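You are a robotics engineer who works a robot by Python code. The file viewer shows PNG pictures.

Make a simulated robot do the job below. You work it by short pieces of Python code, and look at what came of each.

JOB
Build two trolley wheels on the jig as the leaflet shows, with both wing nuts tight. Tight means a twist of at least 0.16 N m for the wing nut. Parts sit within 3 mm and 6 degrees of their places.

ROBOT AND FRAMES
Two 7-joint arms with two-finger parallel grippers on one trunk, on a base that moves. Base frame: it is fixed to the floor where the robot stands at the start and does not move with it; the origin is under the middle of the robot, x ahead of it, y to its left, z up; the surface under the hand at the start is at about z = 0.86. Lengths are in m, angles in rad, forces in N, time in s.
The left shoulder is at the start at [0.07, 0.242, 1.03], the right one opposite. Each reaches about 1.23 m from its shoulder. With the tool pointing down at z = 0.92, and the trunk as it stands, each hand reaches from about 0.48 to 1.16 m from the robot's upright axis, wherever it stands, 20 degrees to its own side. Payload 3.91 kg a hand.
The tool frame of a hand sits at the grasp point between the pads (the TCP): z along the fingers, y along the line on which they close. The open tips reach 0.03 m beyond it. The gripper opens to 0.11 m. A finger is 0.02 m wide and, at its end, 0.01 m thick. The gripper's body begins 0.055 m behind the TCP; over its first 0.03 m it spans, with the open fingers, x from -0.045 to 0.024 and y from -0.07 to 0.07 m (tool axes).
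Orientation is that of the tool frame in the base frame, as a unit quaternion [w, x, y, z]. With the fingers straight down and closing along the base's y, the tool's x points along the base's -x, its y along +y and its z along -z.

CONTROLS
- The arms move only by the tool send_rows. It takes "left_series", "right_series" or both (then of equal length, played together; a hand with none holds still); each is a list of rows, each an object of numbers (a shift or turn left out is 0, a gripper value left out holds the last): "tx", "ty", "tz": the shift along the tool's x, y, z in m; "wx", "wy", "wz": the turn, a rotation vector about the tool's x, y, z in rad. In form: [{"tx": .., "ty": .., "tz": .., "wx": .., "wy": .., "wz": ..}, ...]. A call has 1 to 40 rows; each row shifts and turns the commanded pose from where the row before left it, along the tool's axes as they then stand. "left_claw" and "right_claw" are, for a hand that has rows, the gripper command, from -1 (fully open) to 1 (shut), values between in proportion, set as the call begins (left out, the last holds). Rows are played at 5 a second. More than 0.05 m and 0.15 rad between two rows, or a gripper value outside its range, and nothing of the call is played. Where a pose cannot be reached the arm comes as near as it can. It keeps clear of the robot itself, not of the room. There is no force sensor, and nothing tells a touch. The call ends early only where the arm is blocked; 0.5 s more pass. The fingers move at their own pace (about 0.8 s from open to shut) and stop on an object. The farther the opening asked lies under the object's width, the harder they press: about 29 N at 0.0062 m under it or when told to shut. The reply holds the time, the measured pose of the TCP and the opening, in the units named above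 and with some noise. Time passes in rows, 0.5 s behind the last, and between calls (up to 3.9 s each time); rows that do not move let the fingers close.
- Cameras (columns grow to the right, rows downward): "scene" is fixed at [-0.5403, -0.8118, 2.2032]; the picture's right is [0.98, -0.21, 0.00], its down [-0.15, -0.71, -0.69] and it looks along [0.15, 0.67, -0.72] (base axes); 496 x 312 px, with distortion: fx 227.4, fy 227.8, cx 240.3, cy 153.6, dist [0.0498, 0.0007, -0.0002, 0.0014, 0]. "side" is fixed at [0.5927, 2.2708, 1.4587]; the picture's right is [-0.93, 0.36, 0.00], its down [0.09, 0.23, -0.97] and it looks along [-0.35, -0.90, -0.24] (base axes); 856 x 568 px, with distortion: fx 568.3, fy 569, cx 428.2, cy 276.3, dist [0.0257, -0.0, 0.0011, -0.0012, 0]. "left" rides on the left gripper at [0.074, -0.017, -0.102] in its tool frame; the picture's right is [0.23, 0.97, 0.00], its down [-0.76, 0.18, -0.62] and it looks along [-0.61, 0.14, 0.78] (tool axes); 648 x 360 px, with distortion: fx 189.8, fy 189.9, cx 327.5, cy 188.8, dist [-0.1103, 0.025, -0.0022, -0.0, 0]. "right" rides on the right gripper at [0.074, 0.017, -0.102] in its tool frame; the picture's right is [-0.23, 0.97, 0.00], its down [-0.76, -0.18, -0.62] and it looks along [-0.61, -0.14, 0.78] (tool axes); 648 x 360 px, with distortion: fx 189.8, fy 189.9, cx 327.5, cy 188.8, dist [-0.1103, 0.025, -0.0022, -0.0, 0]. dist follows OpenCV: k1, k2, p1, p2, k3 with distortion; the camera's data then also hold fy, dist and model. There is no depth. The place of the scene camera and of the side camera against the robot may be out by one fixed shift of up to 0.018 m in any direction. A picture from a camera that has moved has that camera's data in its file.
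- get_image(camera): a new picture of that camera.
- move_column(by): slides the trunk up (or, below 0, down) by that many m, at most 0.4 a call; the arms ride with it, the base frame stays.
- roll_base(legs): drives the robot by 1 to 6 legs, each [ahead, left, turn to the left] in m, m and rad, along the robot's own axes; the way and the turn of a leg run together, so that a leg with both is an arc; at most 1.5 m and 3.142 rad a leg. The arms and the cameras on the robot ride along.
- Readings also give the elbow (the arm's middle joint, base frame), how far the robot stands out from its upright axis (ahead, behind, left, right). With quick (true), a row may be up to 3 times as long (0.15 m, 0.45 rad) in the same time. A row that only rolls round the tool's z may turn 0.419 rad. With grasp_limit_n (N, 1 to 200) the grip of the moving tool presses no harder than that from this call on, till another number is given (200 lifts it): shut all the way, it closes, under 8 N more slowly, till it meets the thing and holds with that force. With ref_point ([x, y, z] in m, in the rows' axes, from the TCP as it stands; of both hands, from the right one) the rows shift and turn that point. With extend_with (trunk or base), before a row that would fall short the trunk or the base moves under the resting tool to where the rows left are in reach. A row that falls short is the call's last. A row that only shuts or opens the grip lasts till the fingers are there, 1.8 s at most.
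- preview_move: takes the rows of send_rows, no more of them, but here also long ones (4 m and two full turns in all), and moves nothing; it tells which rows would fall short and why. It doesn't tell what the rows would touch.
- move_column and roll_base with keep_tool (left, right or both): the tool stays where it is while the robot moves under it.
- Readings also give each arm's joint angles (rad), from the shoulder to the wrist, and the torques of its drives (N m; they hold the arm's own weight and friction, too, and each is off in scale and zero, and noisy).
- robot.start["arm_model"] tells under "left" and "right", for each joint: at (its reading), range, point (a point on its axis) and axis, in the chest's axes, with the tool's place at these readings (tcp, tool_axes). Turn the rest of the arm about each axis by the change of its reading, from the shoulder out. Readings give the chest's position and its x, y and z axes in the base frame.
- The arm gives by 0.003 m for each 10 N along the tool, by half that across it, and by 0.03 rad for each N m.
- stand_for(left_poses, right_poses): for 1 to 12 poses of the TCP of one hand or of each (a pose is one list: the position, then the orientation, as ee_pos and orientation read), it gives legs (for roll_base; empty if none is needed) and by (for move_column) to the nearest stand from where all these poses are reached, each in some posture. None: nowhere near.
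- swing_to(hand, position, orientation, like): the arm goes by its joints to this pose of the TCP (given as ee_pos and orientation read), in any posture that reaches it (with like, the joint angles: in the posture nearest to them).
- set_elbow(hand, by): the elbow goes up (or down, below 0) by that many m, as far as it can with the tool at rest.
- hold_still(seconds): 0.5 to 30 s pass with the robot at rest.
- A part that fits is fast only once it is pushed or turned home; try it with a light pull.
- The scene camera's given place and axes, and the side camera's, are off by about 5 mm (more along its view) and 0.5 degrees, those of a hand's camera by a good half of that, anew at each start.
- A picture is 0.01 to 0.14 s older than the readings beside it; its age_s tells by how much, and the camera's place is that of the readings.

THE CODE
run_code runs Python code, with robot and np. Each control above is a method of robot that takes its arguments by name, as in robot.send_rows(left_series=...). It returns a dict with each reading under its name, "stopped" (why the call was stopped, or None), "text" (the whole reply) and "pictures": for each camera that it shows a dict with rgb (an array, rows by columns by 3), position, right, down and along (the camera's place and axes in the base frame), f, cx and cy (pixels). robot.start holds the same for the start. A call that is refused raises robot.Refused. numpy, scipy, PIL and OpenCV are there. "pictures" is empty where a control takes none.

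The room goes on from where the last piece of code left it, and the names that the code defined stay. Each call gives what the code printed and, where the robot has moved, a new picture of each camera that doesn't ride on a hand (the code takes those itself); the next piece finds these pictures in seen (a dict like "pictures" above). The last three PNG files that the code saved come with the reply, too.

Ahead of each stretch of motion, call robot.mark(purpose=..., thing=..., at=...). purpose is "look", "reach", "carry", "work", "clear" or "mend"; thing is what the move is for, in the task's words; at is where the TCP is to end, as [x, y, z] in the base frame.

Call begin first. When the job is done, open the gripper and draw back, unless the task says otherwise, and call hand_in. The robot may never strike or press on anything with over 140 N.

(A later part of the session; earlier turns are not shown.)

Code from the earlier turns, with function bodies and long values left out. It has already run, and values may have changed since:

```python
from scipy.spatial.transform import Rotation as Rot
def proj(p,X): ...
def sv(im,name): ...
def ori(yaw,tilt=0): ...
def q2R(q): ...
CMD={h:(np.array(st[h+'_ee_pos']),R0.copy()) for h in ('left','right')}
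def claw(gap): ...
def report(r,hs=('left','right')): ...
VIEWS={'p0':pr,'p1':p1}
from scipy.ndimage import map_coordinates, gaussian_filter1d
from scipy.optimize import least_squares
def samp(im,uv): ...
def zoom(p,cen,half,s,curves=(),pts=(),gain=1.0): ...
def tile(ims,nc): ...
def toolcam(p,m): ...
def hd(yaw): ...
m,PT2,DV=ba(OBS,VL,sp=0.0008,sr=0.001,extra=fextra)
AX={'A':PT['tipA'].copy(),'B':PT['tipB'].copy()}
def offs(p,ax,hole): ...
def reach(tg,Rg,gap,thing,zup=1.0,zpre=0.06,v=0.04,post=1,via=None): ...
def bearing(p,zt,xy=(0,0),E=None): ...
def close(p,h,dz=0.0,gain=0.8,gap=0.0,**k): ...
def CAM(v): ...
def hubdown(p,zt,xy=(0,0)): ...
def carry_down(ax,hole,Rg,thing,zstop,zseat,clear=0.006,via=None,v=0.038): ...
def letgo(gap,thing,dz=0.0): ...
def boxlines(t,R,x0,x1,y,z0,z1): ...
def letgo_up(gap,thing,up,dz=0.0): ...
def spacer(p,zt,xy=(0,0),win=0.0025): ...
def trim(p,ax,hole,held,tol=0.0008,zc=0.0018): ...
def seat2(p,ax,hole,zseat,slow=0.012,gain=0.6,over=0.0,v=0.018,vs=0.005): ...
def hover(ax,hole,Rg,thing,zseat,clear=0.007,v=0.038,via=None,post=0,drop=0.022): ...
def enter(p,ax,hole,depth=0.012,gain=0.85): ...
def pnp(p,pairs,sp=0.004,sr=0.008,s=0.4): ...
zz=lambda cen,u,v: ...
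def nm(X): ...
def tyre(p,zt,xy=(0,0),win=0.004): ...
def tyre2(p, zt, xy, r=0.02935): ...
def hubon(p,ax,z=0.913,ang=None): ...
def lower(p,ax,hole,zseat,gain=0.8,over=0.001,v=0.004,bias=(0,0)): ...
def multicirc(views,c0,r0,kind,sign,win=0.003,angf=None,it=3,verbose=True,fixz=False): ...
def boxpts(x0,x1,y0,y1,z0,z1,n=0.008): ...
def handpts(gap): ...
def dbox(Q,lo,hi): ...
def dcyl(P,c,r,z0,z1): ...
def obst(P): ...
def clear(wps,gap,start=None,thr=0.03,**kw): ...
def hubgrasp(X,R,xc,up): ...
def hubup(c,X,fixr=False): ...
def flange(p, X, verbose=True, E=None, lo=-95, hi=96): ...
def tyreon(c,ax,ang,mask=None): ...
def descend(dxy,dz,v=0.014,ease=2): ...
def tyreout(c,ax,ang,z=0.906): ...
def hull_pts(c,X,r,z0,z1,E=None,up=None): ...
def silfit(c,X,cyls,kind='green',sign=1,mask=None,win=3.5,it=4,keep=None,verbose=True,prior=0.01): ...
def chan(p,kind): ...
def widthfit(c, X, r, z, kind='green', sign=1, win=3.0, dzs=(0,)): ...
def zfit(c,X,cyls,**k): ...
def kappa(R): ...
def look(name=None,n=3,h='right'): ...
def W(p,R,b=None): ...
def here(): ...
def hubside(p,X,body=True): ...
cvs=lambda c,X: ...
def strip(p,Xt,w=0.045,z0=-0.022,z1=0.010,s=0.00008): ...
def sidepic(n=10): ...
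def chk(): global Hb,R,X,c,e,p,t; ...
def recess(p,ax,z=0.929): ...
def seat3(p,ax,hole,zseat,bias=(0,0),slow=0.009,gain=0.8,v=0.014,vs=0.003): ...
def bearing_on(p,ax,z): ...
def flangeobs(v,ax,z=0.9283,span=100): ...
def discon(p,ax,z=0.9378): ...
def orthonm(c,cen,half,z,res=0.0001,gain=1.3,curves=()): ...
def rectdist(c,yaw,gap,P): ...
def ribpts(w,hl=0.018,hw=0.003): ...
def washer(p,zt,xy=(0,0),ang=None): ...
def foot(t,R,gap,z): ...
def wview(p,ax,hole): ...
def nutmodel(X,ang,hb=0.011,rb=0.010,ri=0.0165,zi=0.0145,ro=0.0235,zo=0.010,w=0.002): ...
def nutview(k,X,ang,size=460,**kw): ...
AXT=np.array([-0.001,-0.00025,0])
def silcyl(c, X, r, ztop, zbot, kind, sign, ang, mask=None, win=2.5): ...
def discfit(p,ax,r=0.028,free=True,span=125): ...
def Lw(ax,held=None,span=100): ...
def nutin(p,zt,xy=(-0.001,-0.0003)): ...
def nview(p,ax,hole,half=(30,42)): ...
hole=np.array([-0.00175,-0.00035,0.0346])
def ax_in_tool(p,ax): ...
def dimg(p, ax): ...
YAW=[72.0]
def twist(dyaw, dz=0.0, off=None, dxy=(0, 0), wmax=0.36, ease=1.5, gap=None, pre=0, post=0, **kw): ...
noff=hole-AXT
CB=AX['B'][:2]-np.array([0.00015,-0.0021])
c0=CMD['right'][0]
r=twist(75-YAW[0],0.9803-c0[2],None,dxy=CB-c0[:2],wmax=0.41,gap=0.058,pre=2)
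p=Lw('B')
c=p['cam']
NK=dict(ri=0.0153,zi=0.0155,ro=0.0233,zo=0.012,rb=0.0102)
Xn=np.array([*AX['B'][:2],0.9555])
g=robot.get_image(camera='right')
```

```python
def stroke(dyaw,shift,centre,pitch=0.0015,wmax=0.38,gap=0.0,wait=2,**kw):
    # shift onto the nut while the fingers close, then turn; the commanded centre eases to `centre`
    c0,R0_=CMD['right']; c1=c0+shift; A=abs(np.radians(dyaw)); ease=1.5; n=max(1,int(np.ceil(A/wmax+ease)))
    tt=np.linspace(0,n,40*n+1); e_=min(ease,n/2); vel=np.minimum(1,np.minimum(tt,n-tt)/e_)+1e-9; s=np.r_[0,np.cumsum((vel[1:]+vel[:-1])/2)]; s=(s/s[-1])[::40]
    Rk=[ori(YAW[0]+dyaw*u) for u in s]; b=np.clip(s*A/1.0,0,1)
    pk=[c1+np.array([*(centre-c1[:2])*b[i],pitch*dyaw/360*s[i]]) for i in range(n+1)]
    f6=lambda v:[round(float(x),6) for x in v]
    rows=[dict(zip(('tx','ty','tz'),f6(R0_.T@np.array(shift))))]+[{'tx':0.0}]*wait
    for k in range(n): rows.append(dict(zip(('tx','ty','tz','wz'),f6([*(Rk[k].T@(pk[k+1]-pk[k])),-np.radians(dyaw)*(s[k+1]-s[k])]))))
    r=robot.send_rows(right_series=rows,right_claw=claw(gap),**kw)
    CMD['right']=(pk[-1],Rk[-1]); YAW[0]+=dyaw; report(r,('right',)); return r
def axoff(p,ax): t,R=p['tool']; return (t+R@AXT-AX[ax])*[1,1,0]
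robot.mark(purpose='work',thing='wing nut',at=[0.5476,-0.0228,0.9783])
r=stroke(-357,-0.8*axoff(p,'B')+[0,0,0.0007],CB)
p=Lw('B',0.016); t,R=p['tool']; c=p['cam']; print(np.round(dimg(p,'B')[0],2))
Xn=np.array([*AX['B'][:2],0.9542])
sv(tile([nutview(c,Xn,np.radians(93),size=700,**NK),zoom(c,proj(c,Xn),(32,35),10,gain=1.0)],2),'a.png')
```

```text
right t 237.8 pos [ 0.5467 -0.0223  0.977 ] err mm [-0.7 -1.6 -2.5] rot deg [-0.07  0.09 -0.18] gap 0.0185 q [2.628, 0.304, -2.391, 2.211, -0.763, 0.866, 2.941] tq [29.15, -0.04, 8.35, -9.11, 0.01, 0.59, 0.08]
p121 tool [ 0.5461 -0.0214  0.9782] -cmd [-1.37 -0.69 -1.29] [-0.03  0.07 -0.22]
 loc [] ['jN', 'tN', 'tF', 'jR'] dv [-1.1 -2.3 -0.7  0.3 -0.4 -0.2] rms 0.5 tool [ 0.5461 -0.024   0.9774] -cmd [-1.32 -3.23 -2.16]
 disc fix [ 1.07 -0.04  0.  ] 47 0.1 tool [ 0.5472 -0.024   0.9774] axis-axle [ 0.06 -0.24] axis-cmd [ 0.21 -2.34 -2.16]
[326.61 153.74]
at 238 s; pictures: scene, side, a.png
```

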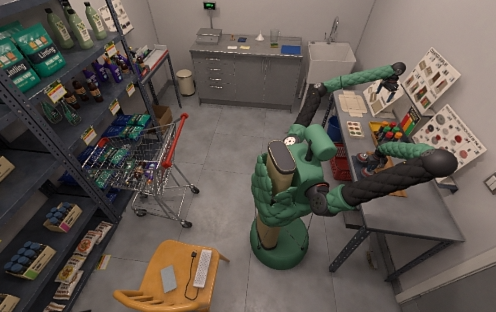

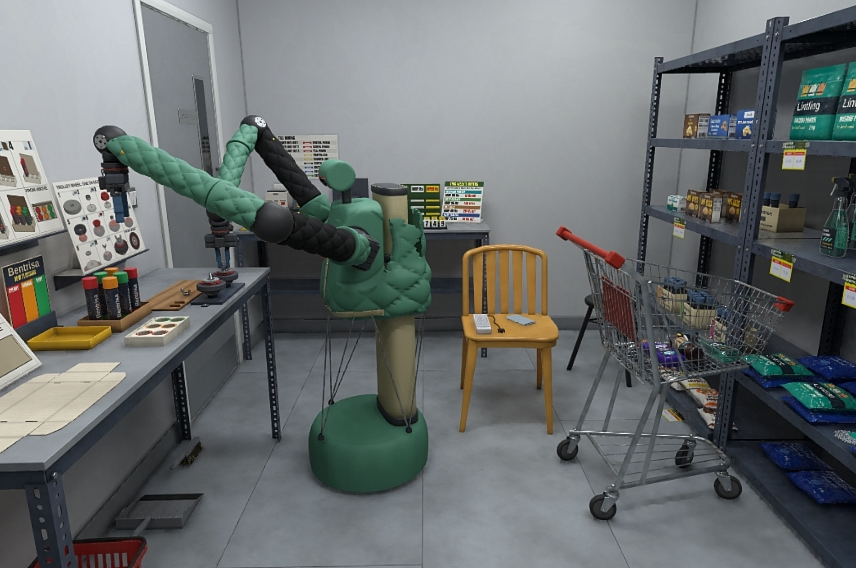

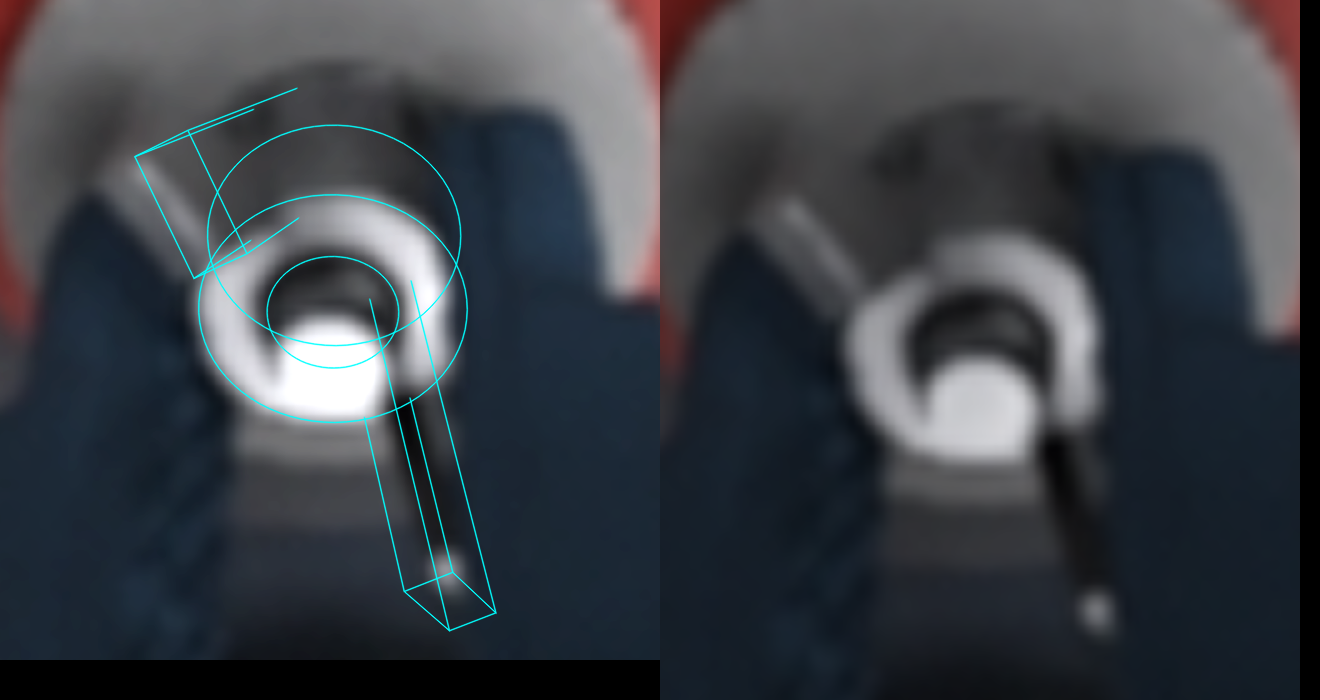

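```python
ims=[]
for k in('p116','p117','p119','p120','p121'):
    v=VIEWS[k]; q_=toolcam(v,m); q_['rgb']=v['rgb']; t,R=v['tool']; X=R.T@(AX['B']-t); uv=proj(q_,X)
    im=zoom(q_,(326,163),(20,24),13,gain=1.0); ims.append(im)
    vs=np.arange(140,190,0.1); I=np.mean([samp(chan(v,'gray'),np.stack([np.full_like(vs,uv[0]+du),vs],1)) for du in(-0.5,0,0.5,1)],0); g=np.gradient(gaussian_filter1d(I,3))*10
    from scipy.signal import find_peaks
    print(k,'tip pred',np.round(uv,2),'z tool',round(t[2],4),'rise',[(round(vs[i],1),round(g[i])) for i in find_peaks(g,height=12)[0]],'fall',[(round(vs[i],1),round(g[i])) for i in find_peaks(-g,height=12)[0]])
sv(tile(ims,3),'a.png')
q_=toolcam(p,m)
for z in(0.020,0.024,0.028): print(z,proj(q_,np.array([[-0.001+0.0102,0,z],[-0.001+0.0057,0,z],[-0.001+0.004,0,z],[-0.001-0.0102,0,z]]))[:,1].round(2))
```

```text
p116 tip pred [326.62 172.73] z tool 0.9807 rise [(np.float64(157.5), 42), (np.float64(167.5), 58)] fall [(np.float64(142.4), -20), (np.float64(162.2), -35), (np.float64(165.4), -26), (np.float64(177.9), -25), (np.float64(181.9), -16)]
p117 tip pred [326.64 172.77] z tool 0.9807 rise [(np.float64(157.5), 41), (np.float64(167.6), 59)] fall [(np.float64(142.4), -20), (np.float64(162.2), -35), (np.float64(165.4), -26), (np.float64(177.5), -26), (np.float64(181.7), -15)]
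p119 tip pred [326.88 174.07] z tool 0.9789 rise [(np.float64(157.7), 35), (np.float64(169.0), 73)] fall [(np.float64(143.7), -21), (np.float64(163.2), -40), (np.float64(180.4), -49)]
p120 tip pred [325.77 174.66] z tool 0.979 rise [(np.float64(158.6), 42), (np.float64(169.7), 60)] fall [(np.float64(163.4), -38), (np.float64(167.4), -15), (np.float64(180.9), -49), (np.float64(183.9), -21)]
p121 tip pred [326.7  174.71] z tool 0.9774 rise [(np.float64(157.0), 29), (np.float64(169.4), 66)] fall [(np.float64(143.5), -19), (np.float64(162.3), -40), (np.float64(179.5), -56), (np.float64(183.8), -18)]
0.02 [159.12 164.4  166.35 181.58]
0.024 [156.38 161.6  163.52 178.58]
0.028 [153.77 158.92 160.81 175.71]
at 238 s; pictures: a.png
```

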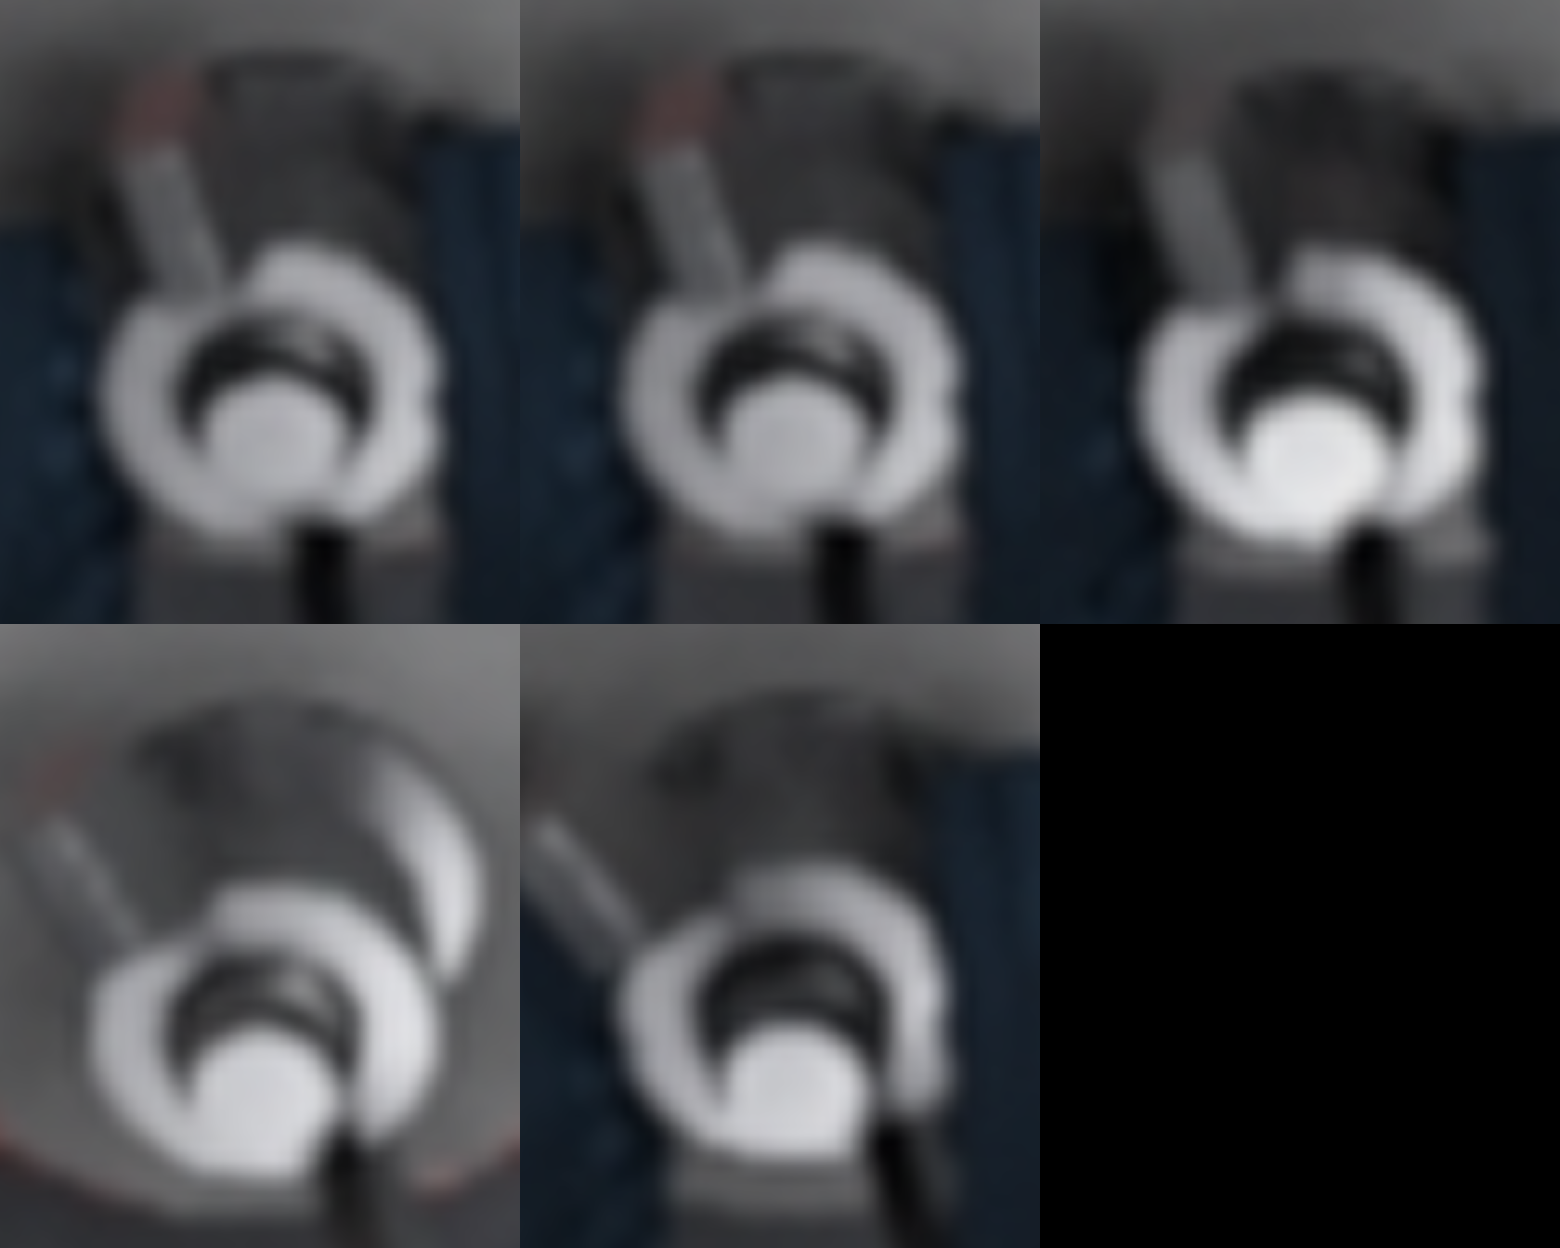

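```python
def rewind(yaw,z,centre,ax,thing='wing nut'):
    c0=CMD['right'][0]; robot.mark(purpose='reach',thing=thing,at=np.round([*AX[ax][:2],z-0.0013],4).tolist())
    return twist(yaw-YAW[0],z-c0[2],None,dxy=centre-c0[:2],wmax=0.41,gap=0.058,pre=2)
def nshow(p,ax,ztop,ang,gain=1.1):
    c=p['cam']; Xn=np.array([*AX[ax][:2],ztop]); return tile([nutview(c,Xn,np.radians(ang),size=700,**NK),zoom(c,proj(c,Xn),(32,35),10,gain=gain)],2)
r=rewind(-58,0.9806,CB+[0.0007,0.0006],'B')
p=Lw('B'); sv(nshow(p,'B',0.9547,101),'a.png')
```

```text
right t 241.4 pos [ 0.547  -0.0211  0.9782] err mm [-1.1 -1.  -2.4] rot deg [-0.11 -0.2   0.26] gap 0.0572 q [2.08, 0.593, -1.792, 2.21, -1.197, 1.389, -0.599] tq [36.66, -4.94, 15.66, -5.83, 0.08, -0.05, 0.16]
p122 tool [ 0.5474 -0.0211  0.9787] -cmd [-0.74 -0.93 -1.92] [0.01 0.01 0.16]
 loc ['tipB'] ['jN', 'tN', 'tF', 'jR', 'tR'] dv [ 0.5  1.  -0.1 -0.5  0.3 -0.3] rms 0.79 tool [ 0.5482 -0.0216  0.9795] -cmd [ 0.03 -1.49 -1.15]
 disc fix [-0.21  0.44  0.  ] 45 0.09 tool [ 0.5479 -0.0212  0.9795] axis-axle [0.69 0.67] axis-cmd [ 0.14 -2.03 -1.14]
at 241 s; pictures: scene, side, a.png
```

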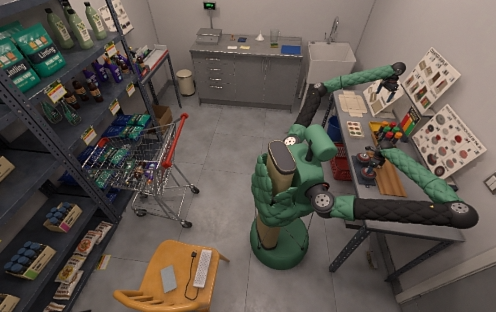

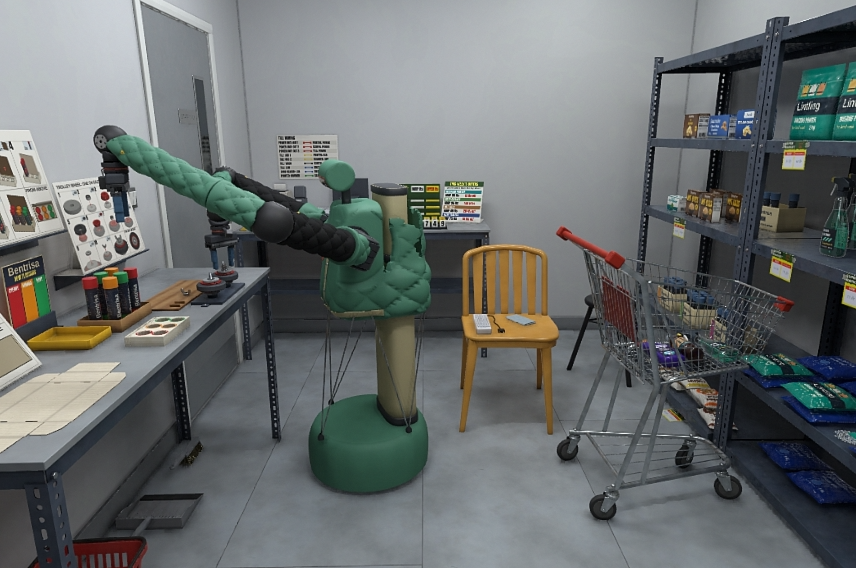

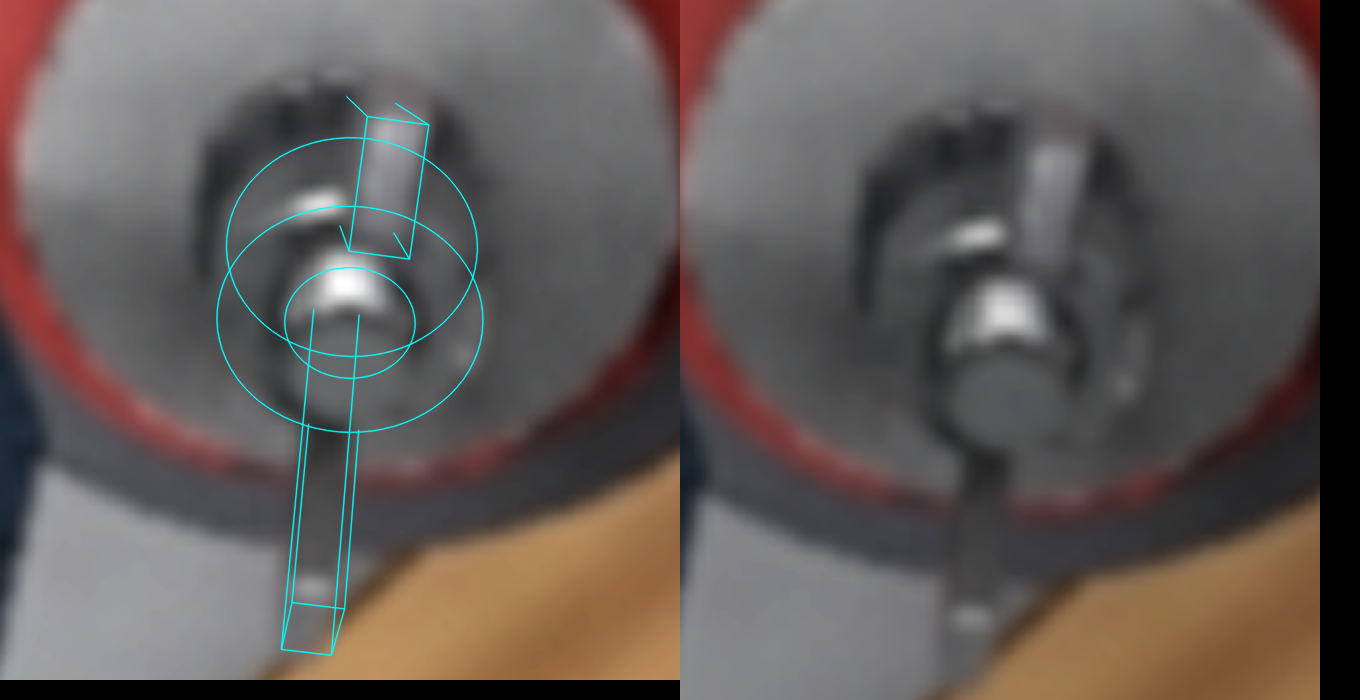

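```python
def prot(v,ax='B'):
    q_=toolcam(v,m); t,R=v['tool']; uv=proj(q_,R.T@(AX[ax]-t)); vs=np.arange(140,190,0.1)
    I=np.mean([samp(chan(v,'gray'),np.stack([np.full_like(vs,uv[0]+du),vs],1)) for du in(-0.5,0,0.5,1)],0); g=np.gradient(gaussian_filter1d(I,3))*10
    print(' tip pred',np.round(uv,2),'rise',[(float(round(vs[i],1)),round(g[i])) for i in find_peaks(g,height=8)[0]],'fall',[(float(round(vs[i],1)),round(g[i])) for i in find_peaks(-g,height=8)[0]])
robot.mark(purpose='work',thing='wing nut',at=[0.5476,-0.0228,0.9784])
r=stroke(-224,-0.9*axoff(p,'B'),CB,pitch=0.0019)
p=Lw('B',0.016); print(np.round(dimg(p,'B')[0],2)); prot(p)
sv(nshow(p,'B',0.9537,60),'a.png')
```

```text
right t 245.3 pos [ 0.546  -0.0217  0.9774] err mm [-1.4 -1.  -2. ] rot deg [ 0.34  0.13 -0.09] gap 0.019 q [2.616, 0.316, -2.381, 2.211, -0.777, 0.873, 2.953] tq [28.88, -2.04, 6.38, -8.73, -0.16, 0.8, -0.01]
p123 tool [ 0.5441 -0.0208  0.9782] -cmd [-3.34 -0.05 -1.18] [ 0.3   0.22 -0.13]
 loc [] ['tF', 'jR'] dv [-0.7 -0.4 -3.   0.2 -0.3 -0.3] rms 0.5 tool [ 0.5438 -0.0231  0.9803] -cmd [-3.61 -2.36  0.91]
 disc fix [ 3.03 -1.56  0.  ] 47 0.2 tool [ 0.5469 -0.0247  0.9803] axis-axle [-0.26 -0.91] axis-cmd [-0.12 -2.99  0.91]
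[326.13 152.74]
 tip pred [326.61 173.18] rise [(169.3, 68)] fall [(143.6, -15), (178.9, -62), (183.4, -14)]
at 245 s; pictures: scene, side, a.png
```

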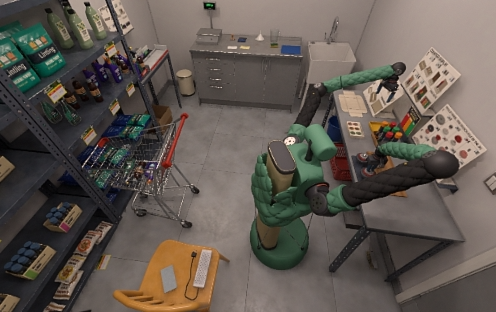

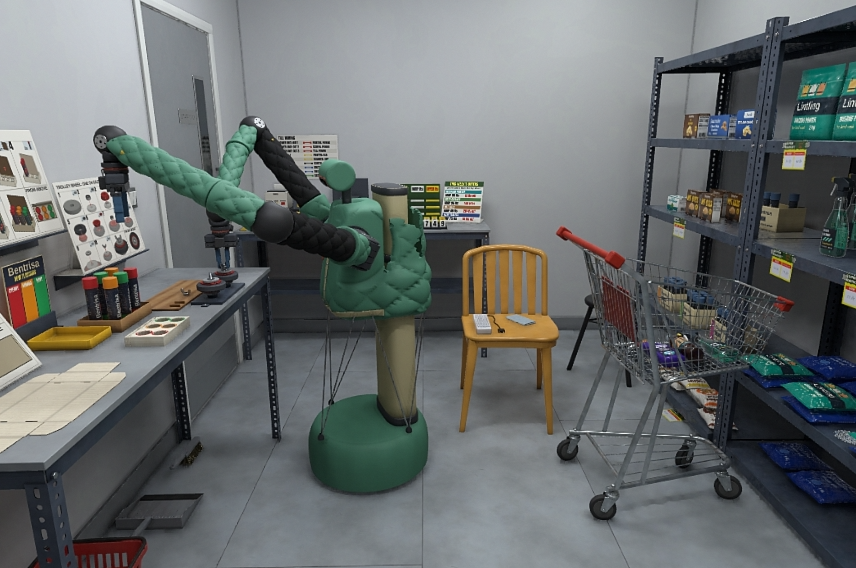

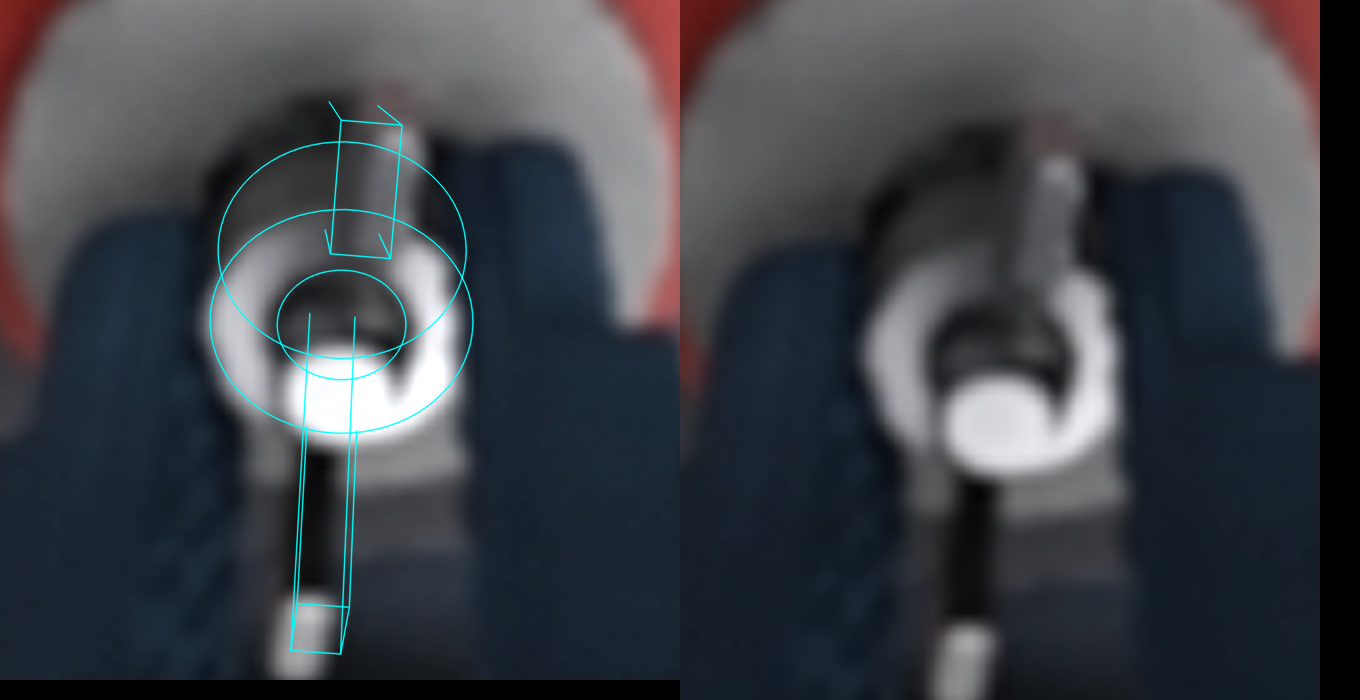

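```python
r=rewind(75,0.9795,CB+[0.0006,0.0005],'B')
p=Lw('B'); prot(p); a_=nshow(p,'B',0.9537,57)
sv(a_,'a.png')
```

```text
right t 249.9 pos [ 0.5468 -0.0209  0.977 ] err mm [-1.2 -0.7 -2.5] rot deg [-0.05  0.25  0.05] gap 0.0574 q [1.854, 0.613, -1.553, 2.21, -1.283, 1.578, -2.852] tq [38.2, -4.14, 16.01, -4.1, -0.04, -0.06, 0.17]
p124 tool [ 0.5447 -0.0216  0.9781] -cmd [-3.3  -1.39 -1.38] [-0.19  0.26 -0.11]
 loc ['tipB'] ['jN', 'tN', 'jF', 'tF', 'jR', 'tR'] dv [-3.7 -0.7 -1.4  0.1  0.2  0.6] rms 1.14 tool [ 0.5473 -0.0246  0.9787] -cmd [-0.75 -4.36 -0.78]
 disc fix [ 0.39 -0.1   0.  ] 47 0.19 tool [ 0.5477 -0.0247  0.9787] axis-axle [ 0.61 -0.94] axis-cmd [ 0.14 -3.56 -0.78]
 tip pred [327.78 174.14] rise [(163.9, 14), (169.3, 69)] fall [(143.4, -11), (160.6, -18), (166.9, -19), (178.8, -77)]
at 250 s; pictures: scene, side, a.png
```

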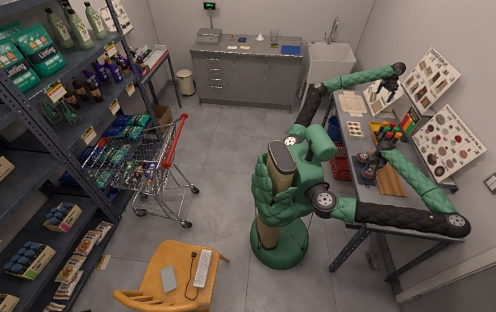

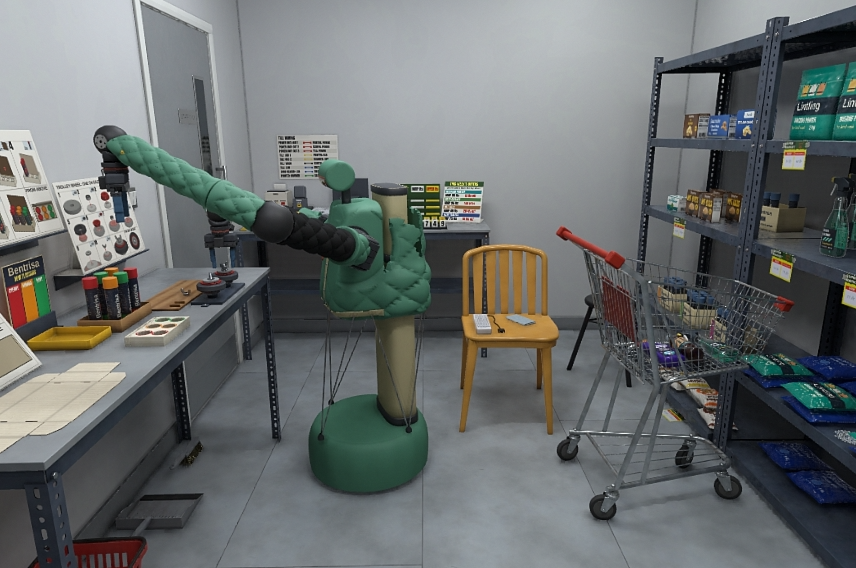

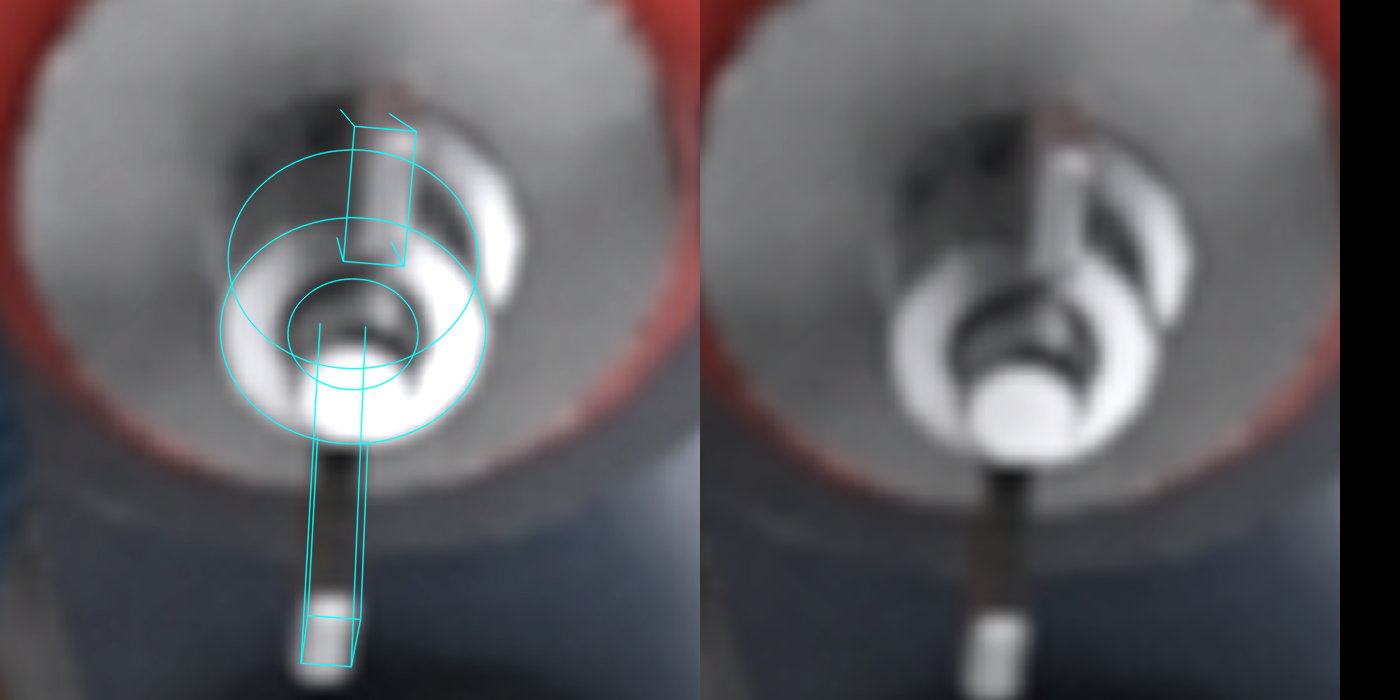

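```python
robot.mark(purpose='work',thing='wing nut',at=[0.5476,-0.0228,0.9768])
r=stroke(-357,-0.7*axoff(p,'B'),CB,pitch=0.0019)
p=Lw('B',0.016); print(np.round(dimg(p,'B')[0],2)); prot(p)
sv(nshow(p,'B',0.9521,60),'a.png')
```

```text
right t 254.9 pos [ 0.5467 -0.0209  0.9759] err mm [-0.7 -0.2 -1.7] rot deg [ 0.16 -0.02 -0.18] gap 0.0184 q [2.601, 0.33, -2.363, 2.213, -0.806, 0.89, 2.979] tq [28.24, -1.0, 7.75, -9.34, -0.55, 0.46, -0.06]
p125 tool [ 0.5455 -0.0214  0.9772] -cmd [-1.9  -0.66 -0.45] [ 0.16 -0.14 -0.23]
 loc [] ['jN', 'tN', 'tF', 'jR'] dv [-1.6 -2.5 -0.6  0.3 -0.2 -0.4] rms 0.7 tool [ 0.546  -0.0243  0.976 ] -cmd [-1.4  -3.54 -1.59]
 disc fix [0.95 0.1  0.  ] 45 0.1 tool [ 0.547  -0.0242  0.976 ] axis-axle [-0.16 -0.43] axis-cmd [ 0.   -2.52 -1.59]
[326.31 154.61]
 tip pred [326.55 175.97] rise [(166.3, 12), (170.6, 64)] fall [(144.6, -15), (168.3, -9), (180.5, -62), (185.0, -11)]
at 255 s; pictures: scene, side, a.png
```

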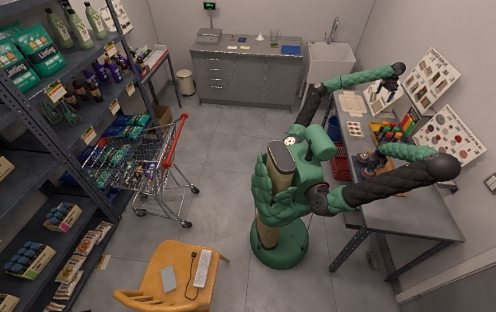

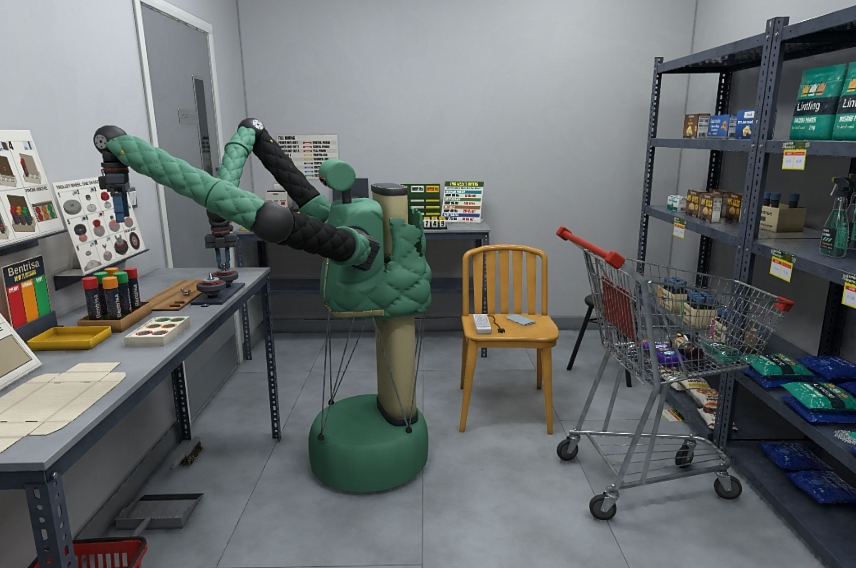

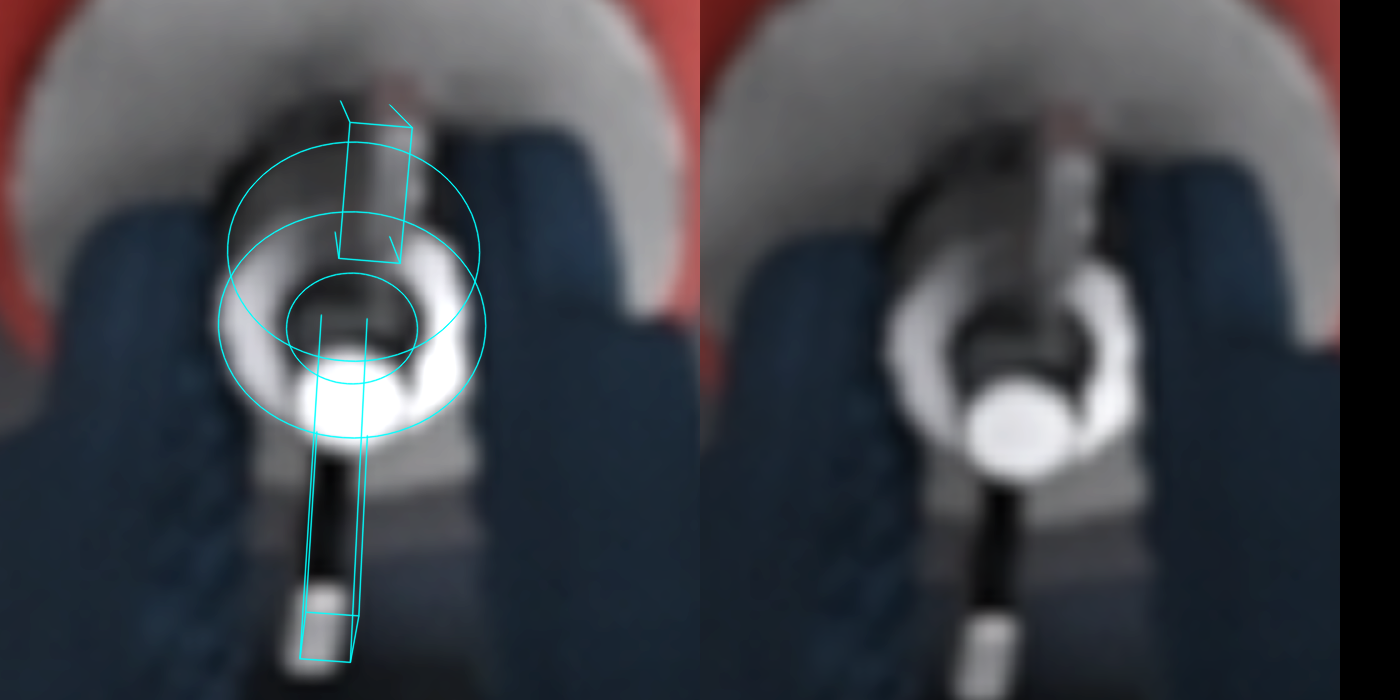

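```python
def shiftof(a,b,box):
    x0,y0,x1,y1=box; A_=chan(a,'gray'); B_=chan(b,'gray'); gx,gy=np.meshgrid(np.arange(x0,x1,0.25),np.arange(y0,y1,0.25)); Pq=np.stack([gx,gy],-1); ta=samp(A_,Pq); ta=(ta-ta.mean())/ta.std()
    def f(d): tb=samp(B_,Pq+d); return ((tb-tb.mean())/tb.std()-ta).ravel()
    best=min((least_squares(f,[0,d0],diff_step=None,x_scale=1,method='lm',jac='2-point') if 0 else min(((np.sum(f(np.array([dx,dy]))**2),dx,dy) for dx in np.arange(-2,2.01,0.1) for dy in np.arange(-3,3.01,0.1))) for d0 in(0,)))
    return round(best[1],2),round(best[2],2),round(best[0]/ta.size,3)
a,b=VIEWS['p123'],VIEWS['p125']
print('tip',shiftof(a,b,(322,166,331,175)),'far wing',shiftof(a,b,(318,191,328,203)),'ring left',shiftof(a,b,(311,158,319,172)))
sv(tile([zoom(v,(326,172),(22,34),12) for v in(a,b)],2),'a.png')
```

```text
tip (np.float64(0.1), np.float64(1.5), np.float32(0.006)) far wing (np.float64(0.5), np.float64(0.1), np.float32(0.016)) ring left (np.float64(0.2), np.float64(0.5), np.float32(0.007))
at 255 s; pictures: a.png
```

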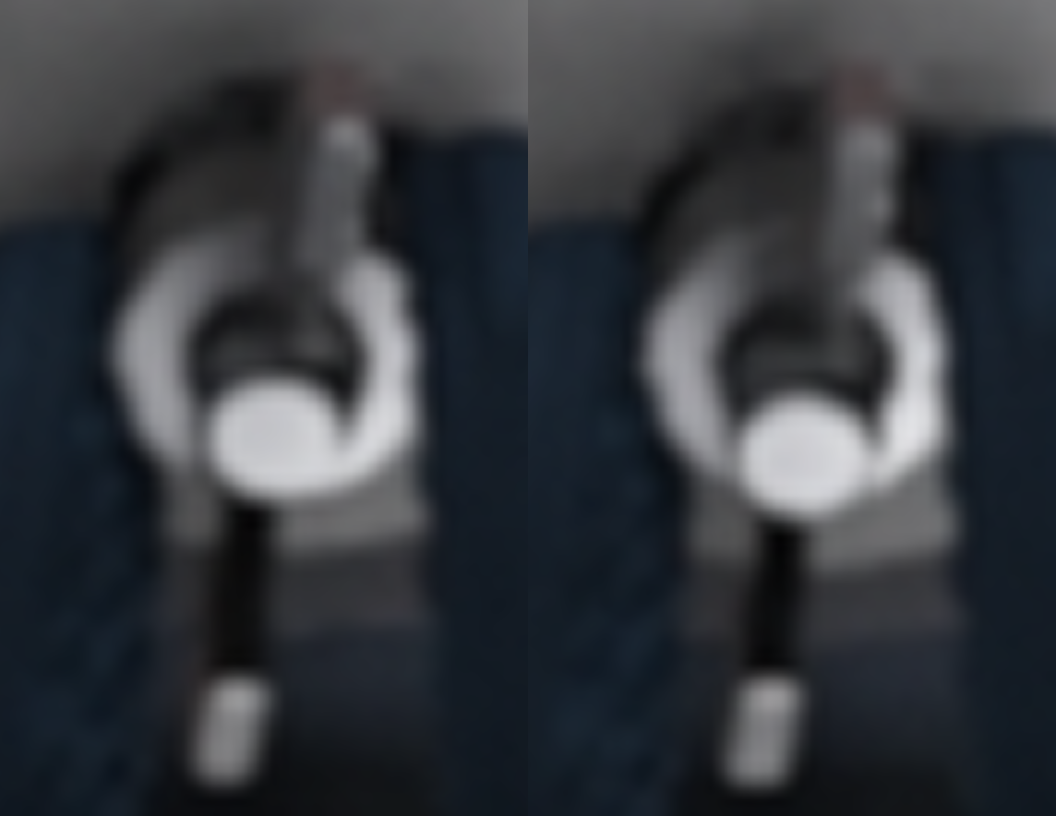

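```python
r=rewind(75,0.9783,CB+[0.0003,0.0009],'B')
p=Lw('B'); prot(p); a_=nshow(p,'B',0.9522,57.5)
robot.mark(purpose='work',thing='wing nut',at=[0.5476,-0.0228,0.9758])
r=stroke(-200,-0.7*axoff(p,'B'),CB,pitch=0.0019,wait=4,grasp_limit_n=16)
p=Lw('B',0.016)
sv(a_,'a.png'); sv(nshow(p,'B',0.9513,57.5-200),'b.png')
```

```text
right t 259.5 pos [ 0.5468 -0.0214  0.9757] err mm [-0.9 -1.6 -2.6] rot deg [-0.21  0.27  0.14] gap 0.0579 q [1.852, 0.613, -1.553, 2.211, -1.285, 1.578, -2.852] tq [37.89, -3.53, 16.32, -3.52, 0.01, 0.08, 0.18]
p126 tool [ 0.5451 -0.0218  0.9778] -cmd [-2.65 -1.94 -0.47] [-0.27  0.26  0.03]
 loc ['tipB'] ['jN', 'tN', 'jF', 'tF', 'jR', 'tR'] dv [-2.7 -2.3 -0.4  0.3  0.3  0.4] rms 0.91 tool [ 0.5465 -0.0249  0.9767] -cmd [-1.28 -5.05 -1.6 ]
 disc fix [ 0.4  -0.08  0.  ] 44 0.19 tool [ 0.5469 -0.025   0.9767] axis-axle [-0.22 -1.22] axis-cmd [-0.38 -4.23 -1.61]
 tip pred [326.95 176.44] rise [(171.7, 58)] fall [(162.0, -13), (169.3, -10), (181.1, -68)]
right t 265.0 pos [ 0.5464 -0.0209  0.9746] err mm [-1.  -0.2 -2.6] rot deg [-0.11  0.2   0.54] gap 0.0195 q [2.183, 0.567, -1.911, 2.213, -1.148, 1.292, 0.531] tq [34.28, -6.26, 14.15, -5.93, 0.35, 0.03, 0.26]
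p127 tool [ 0.5453 -0.0227  0.9759] -cmd [-2.15 -1.96 -1.3 ] [-0.05  0.09  0.34]
 loc [] ['jN', 'tN', 'tF', 'tR'] dv [ 1.7 -1.5 -0.1  0.3  0.3 -0.1] rms 0.41 tool [ 0.5473 -0.0231  0.975 ] -cmd [-0.08 -2.38 -2.23]
 disc fix [0.8  1.42 0.  ] 45 0.12 tool [ 0.5481 -0.0217  0.975 ] axis-axle [-0.2   0.46] axis-cmd [-0.05 -1.64 -2.23]
at 265 s; pictures: scene, side, a.png, b.png
```

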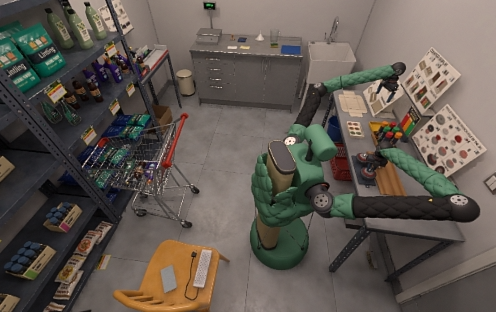

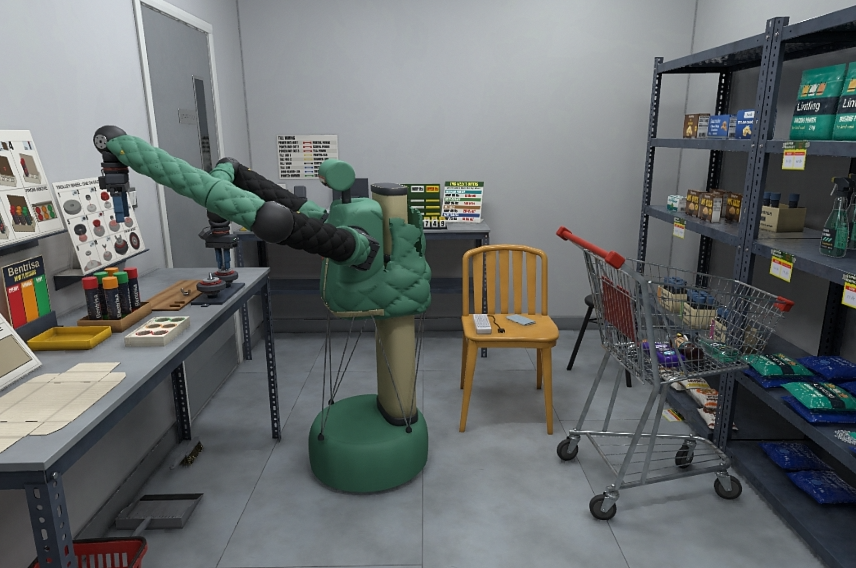

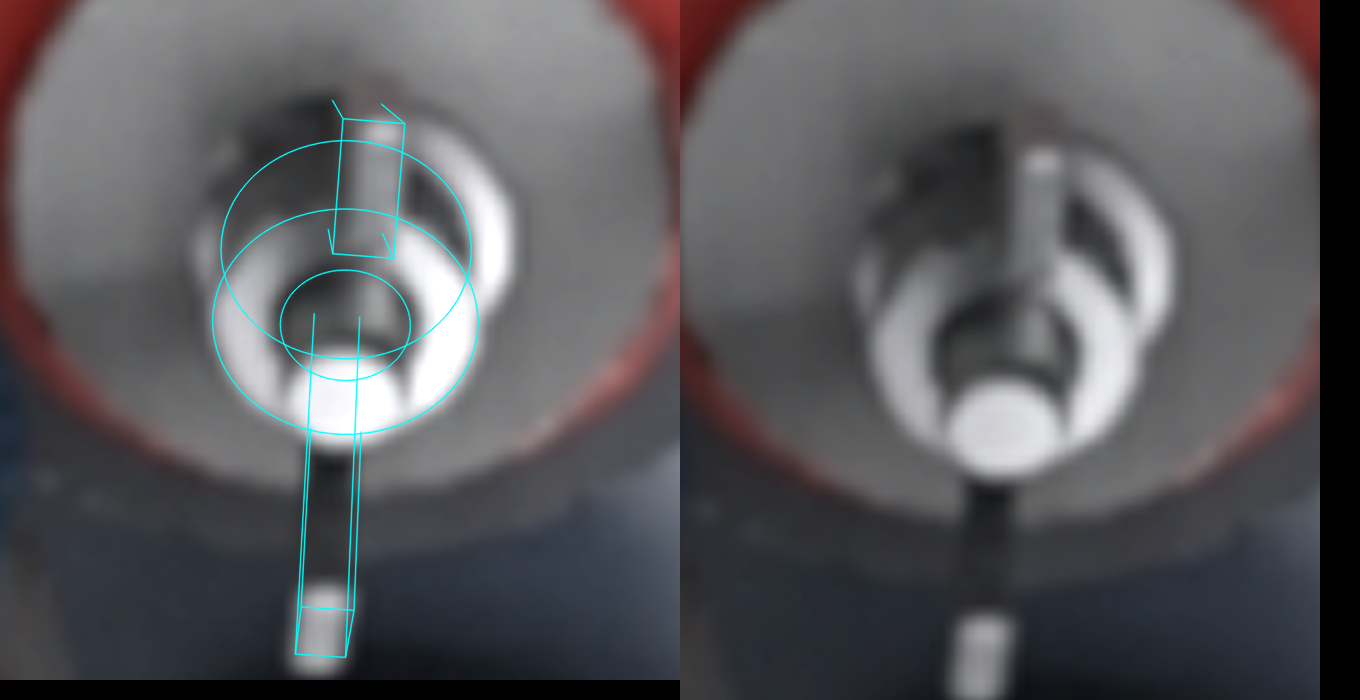

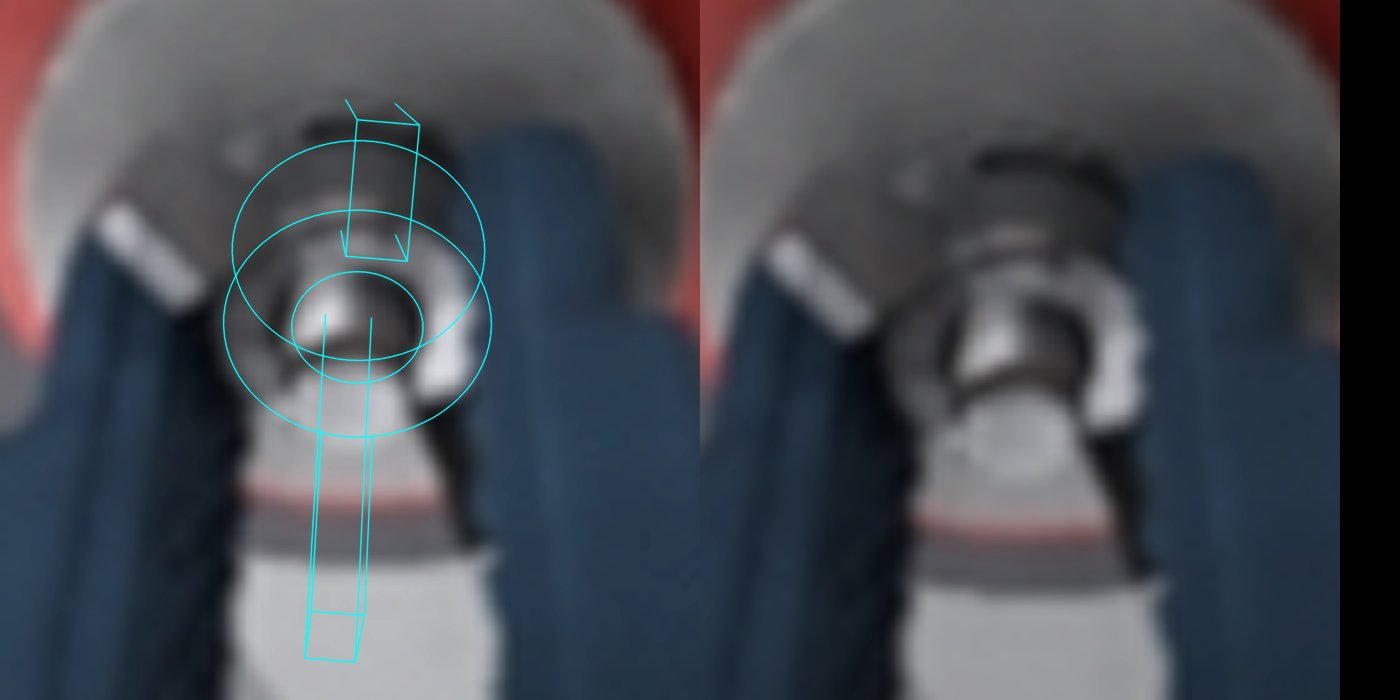

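```python
def tq7(n=5):
    v=[]
    for i in range(n):
        r=robot.hold_still(seconds=0.5); R_=q2R(r['right_orientation'])
        v.append((r['right_joint torques'][6],np.degrees(Rot.from_matrix(R_@CMD['right'][1].T).as_rotvec())[2],r['right_joint angles'][6],r['right_finger_gap']))
    v=np.array(v); print(np.round(v.T,3)); print('mean',np.round(v.mean(0),3)); return v
v=tq7(4)
c=p['cam']; Xn=np.array([*AX['B'][:2],0.9513])
sv(tile([nutview(c,Xn,np.radians(YAW[0]+a),size=500,**NK) for a in(28,33,38)],3),'a.png')
print(YAW)
```

```text
[[0.26  0.31  0.13  0.29 ]
 [0.282 0.282 0.282 0.282]
 [0.532 0.532 0.532 0.532]
 [0.02  0.02  0.02  0.02 ]]
mean [0.248 0.282 0.532 0.02 ]
[-125.0]
at 267 s; pictures: scene, side, a.png
```

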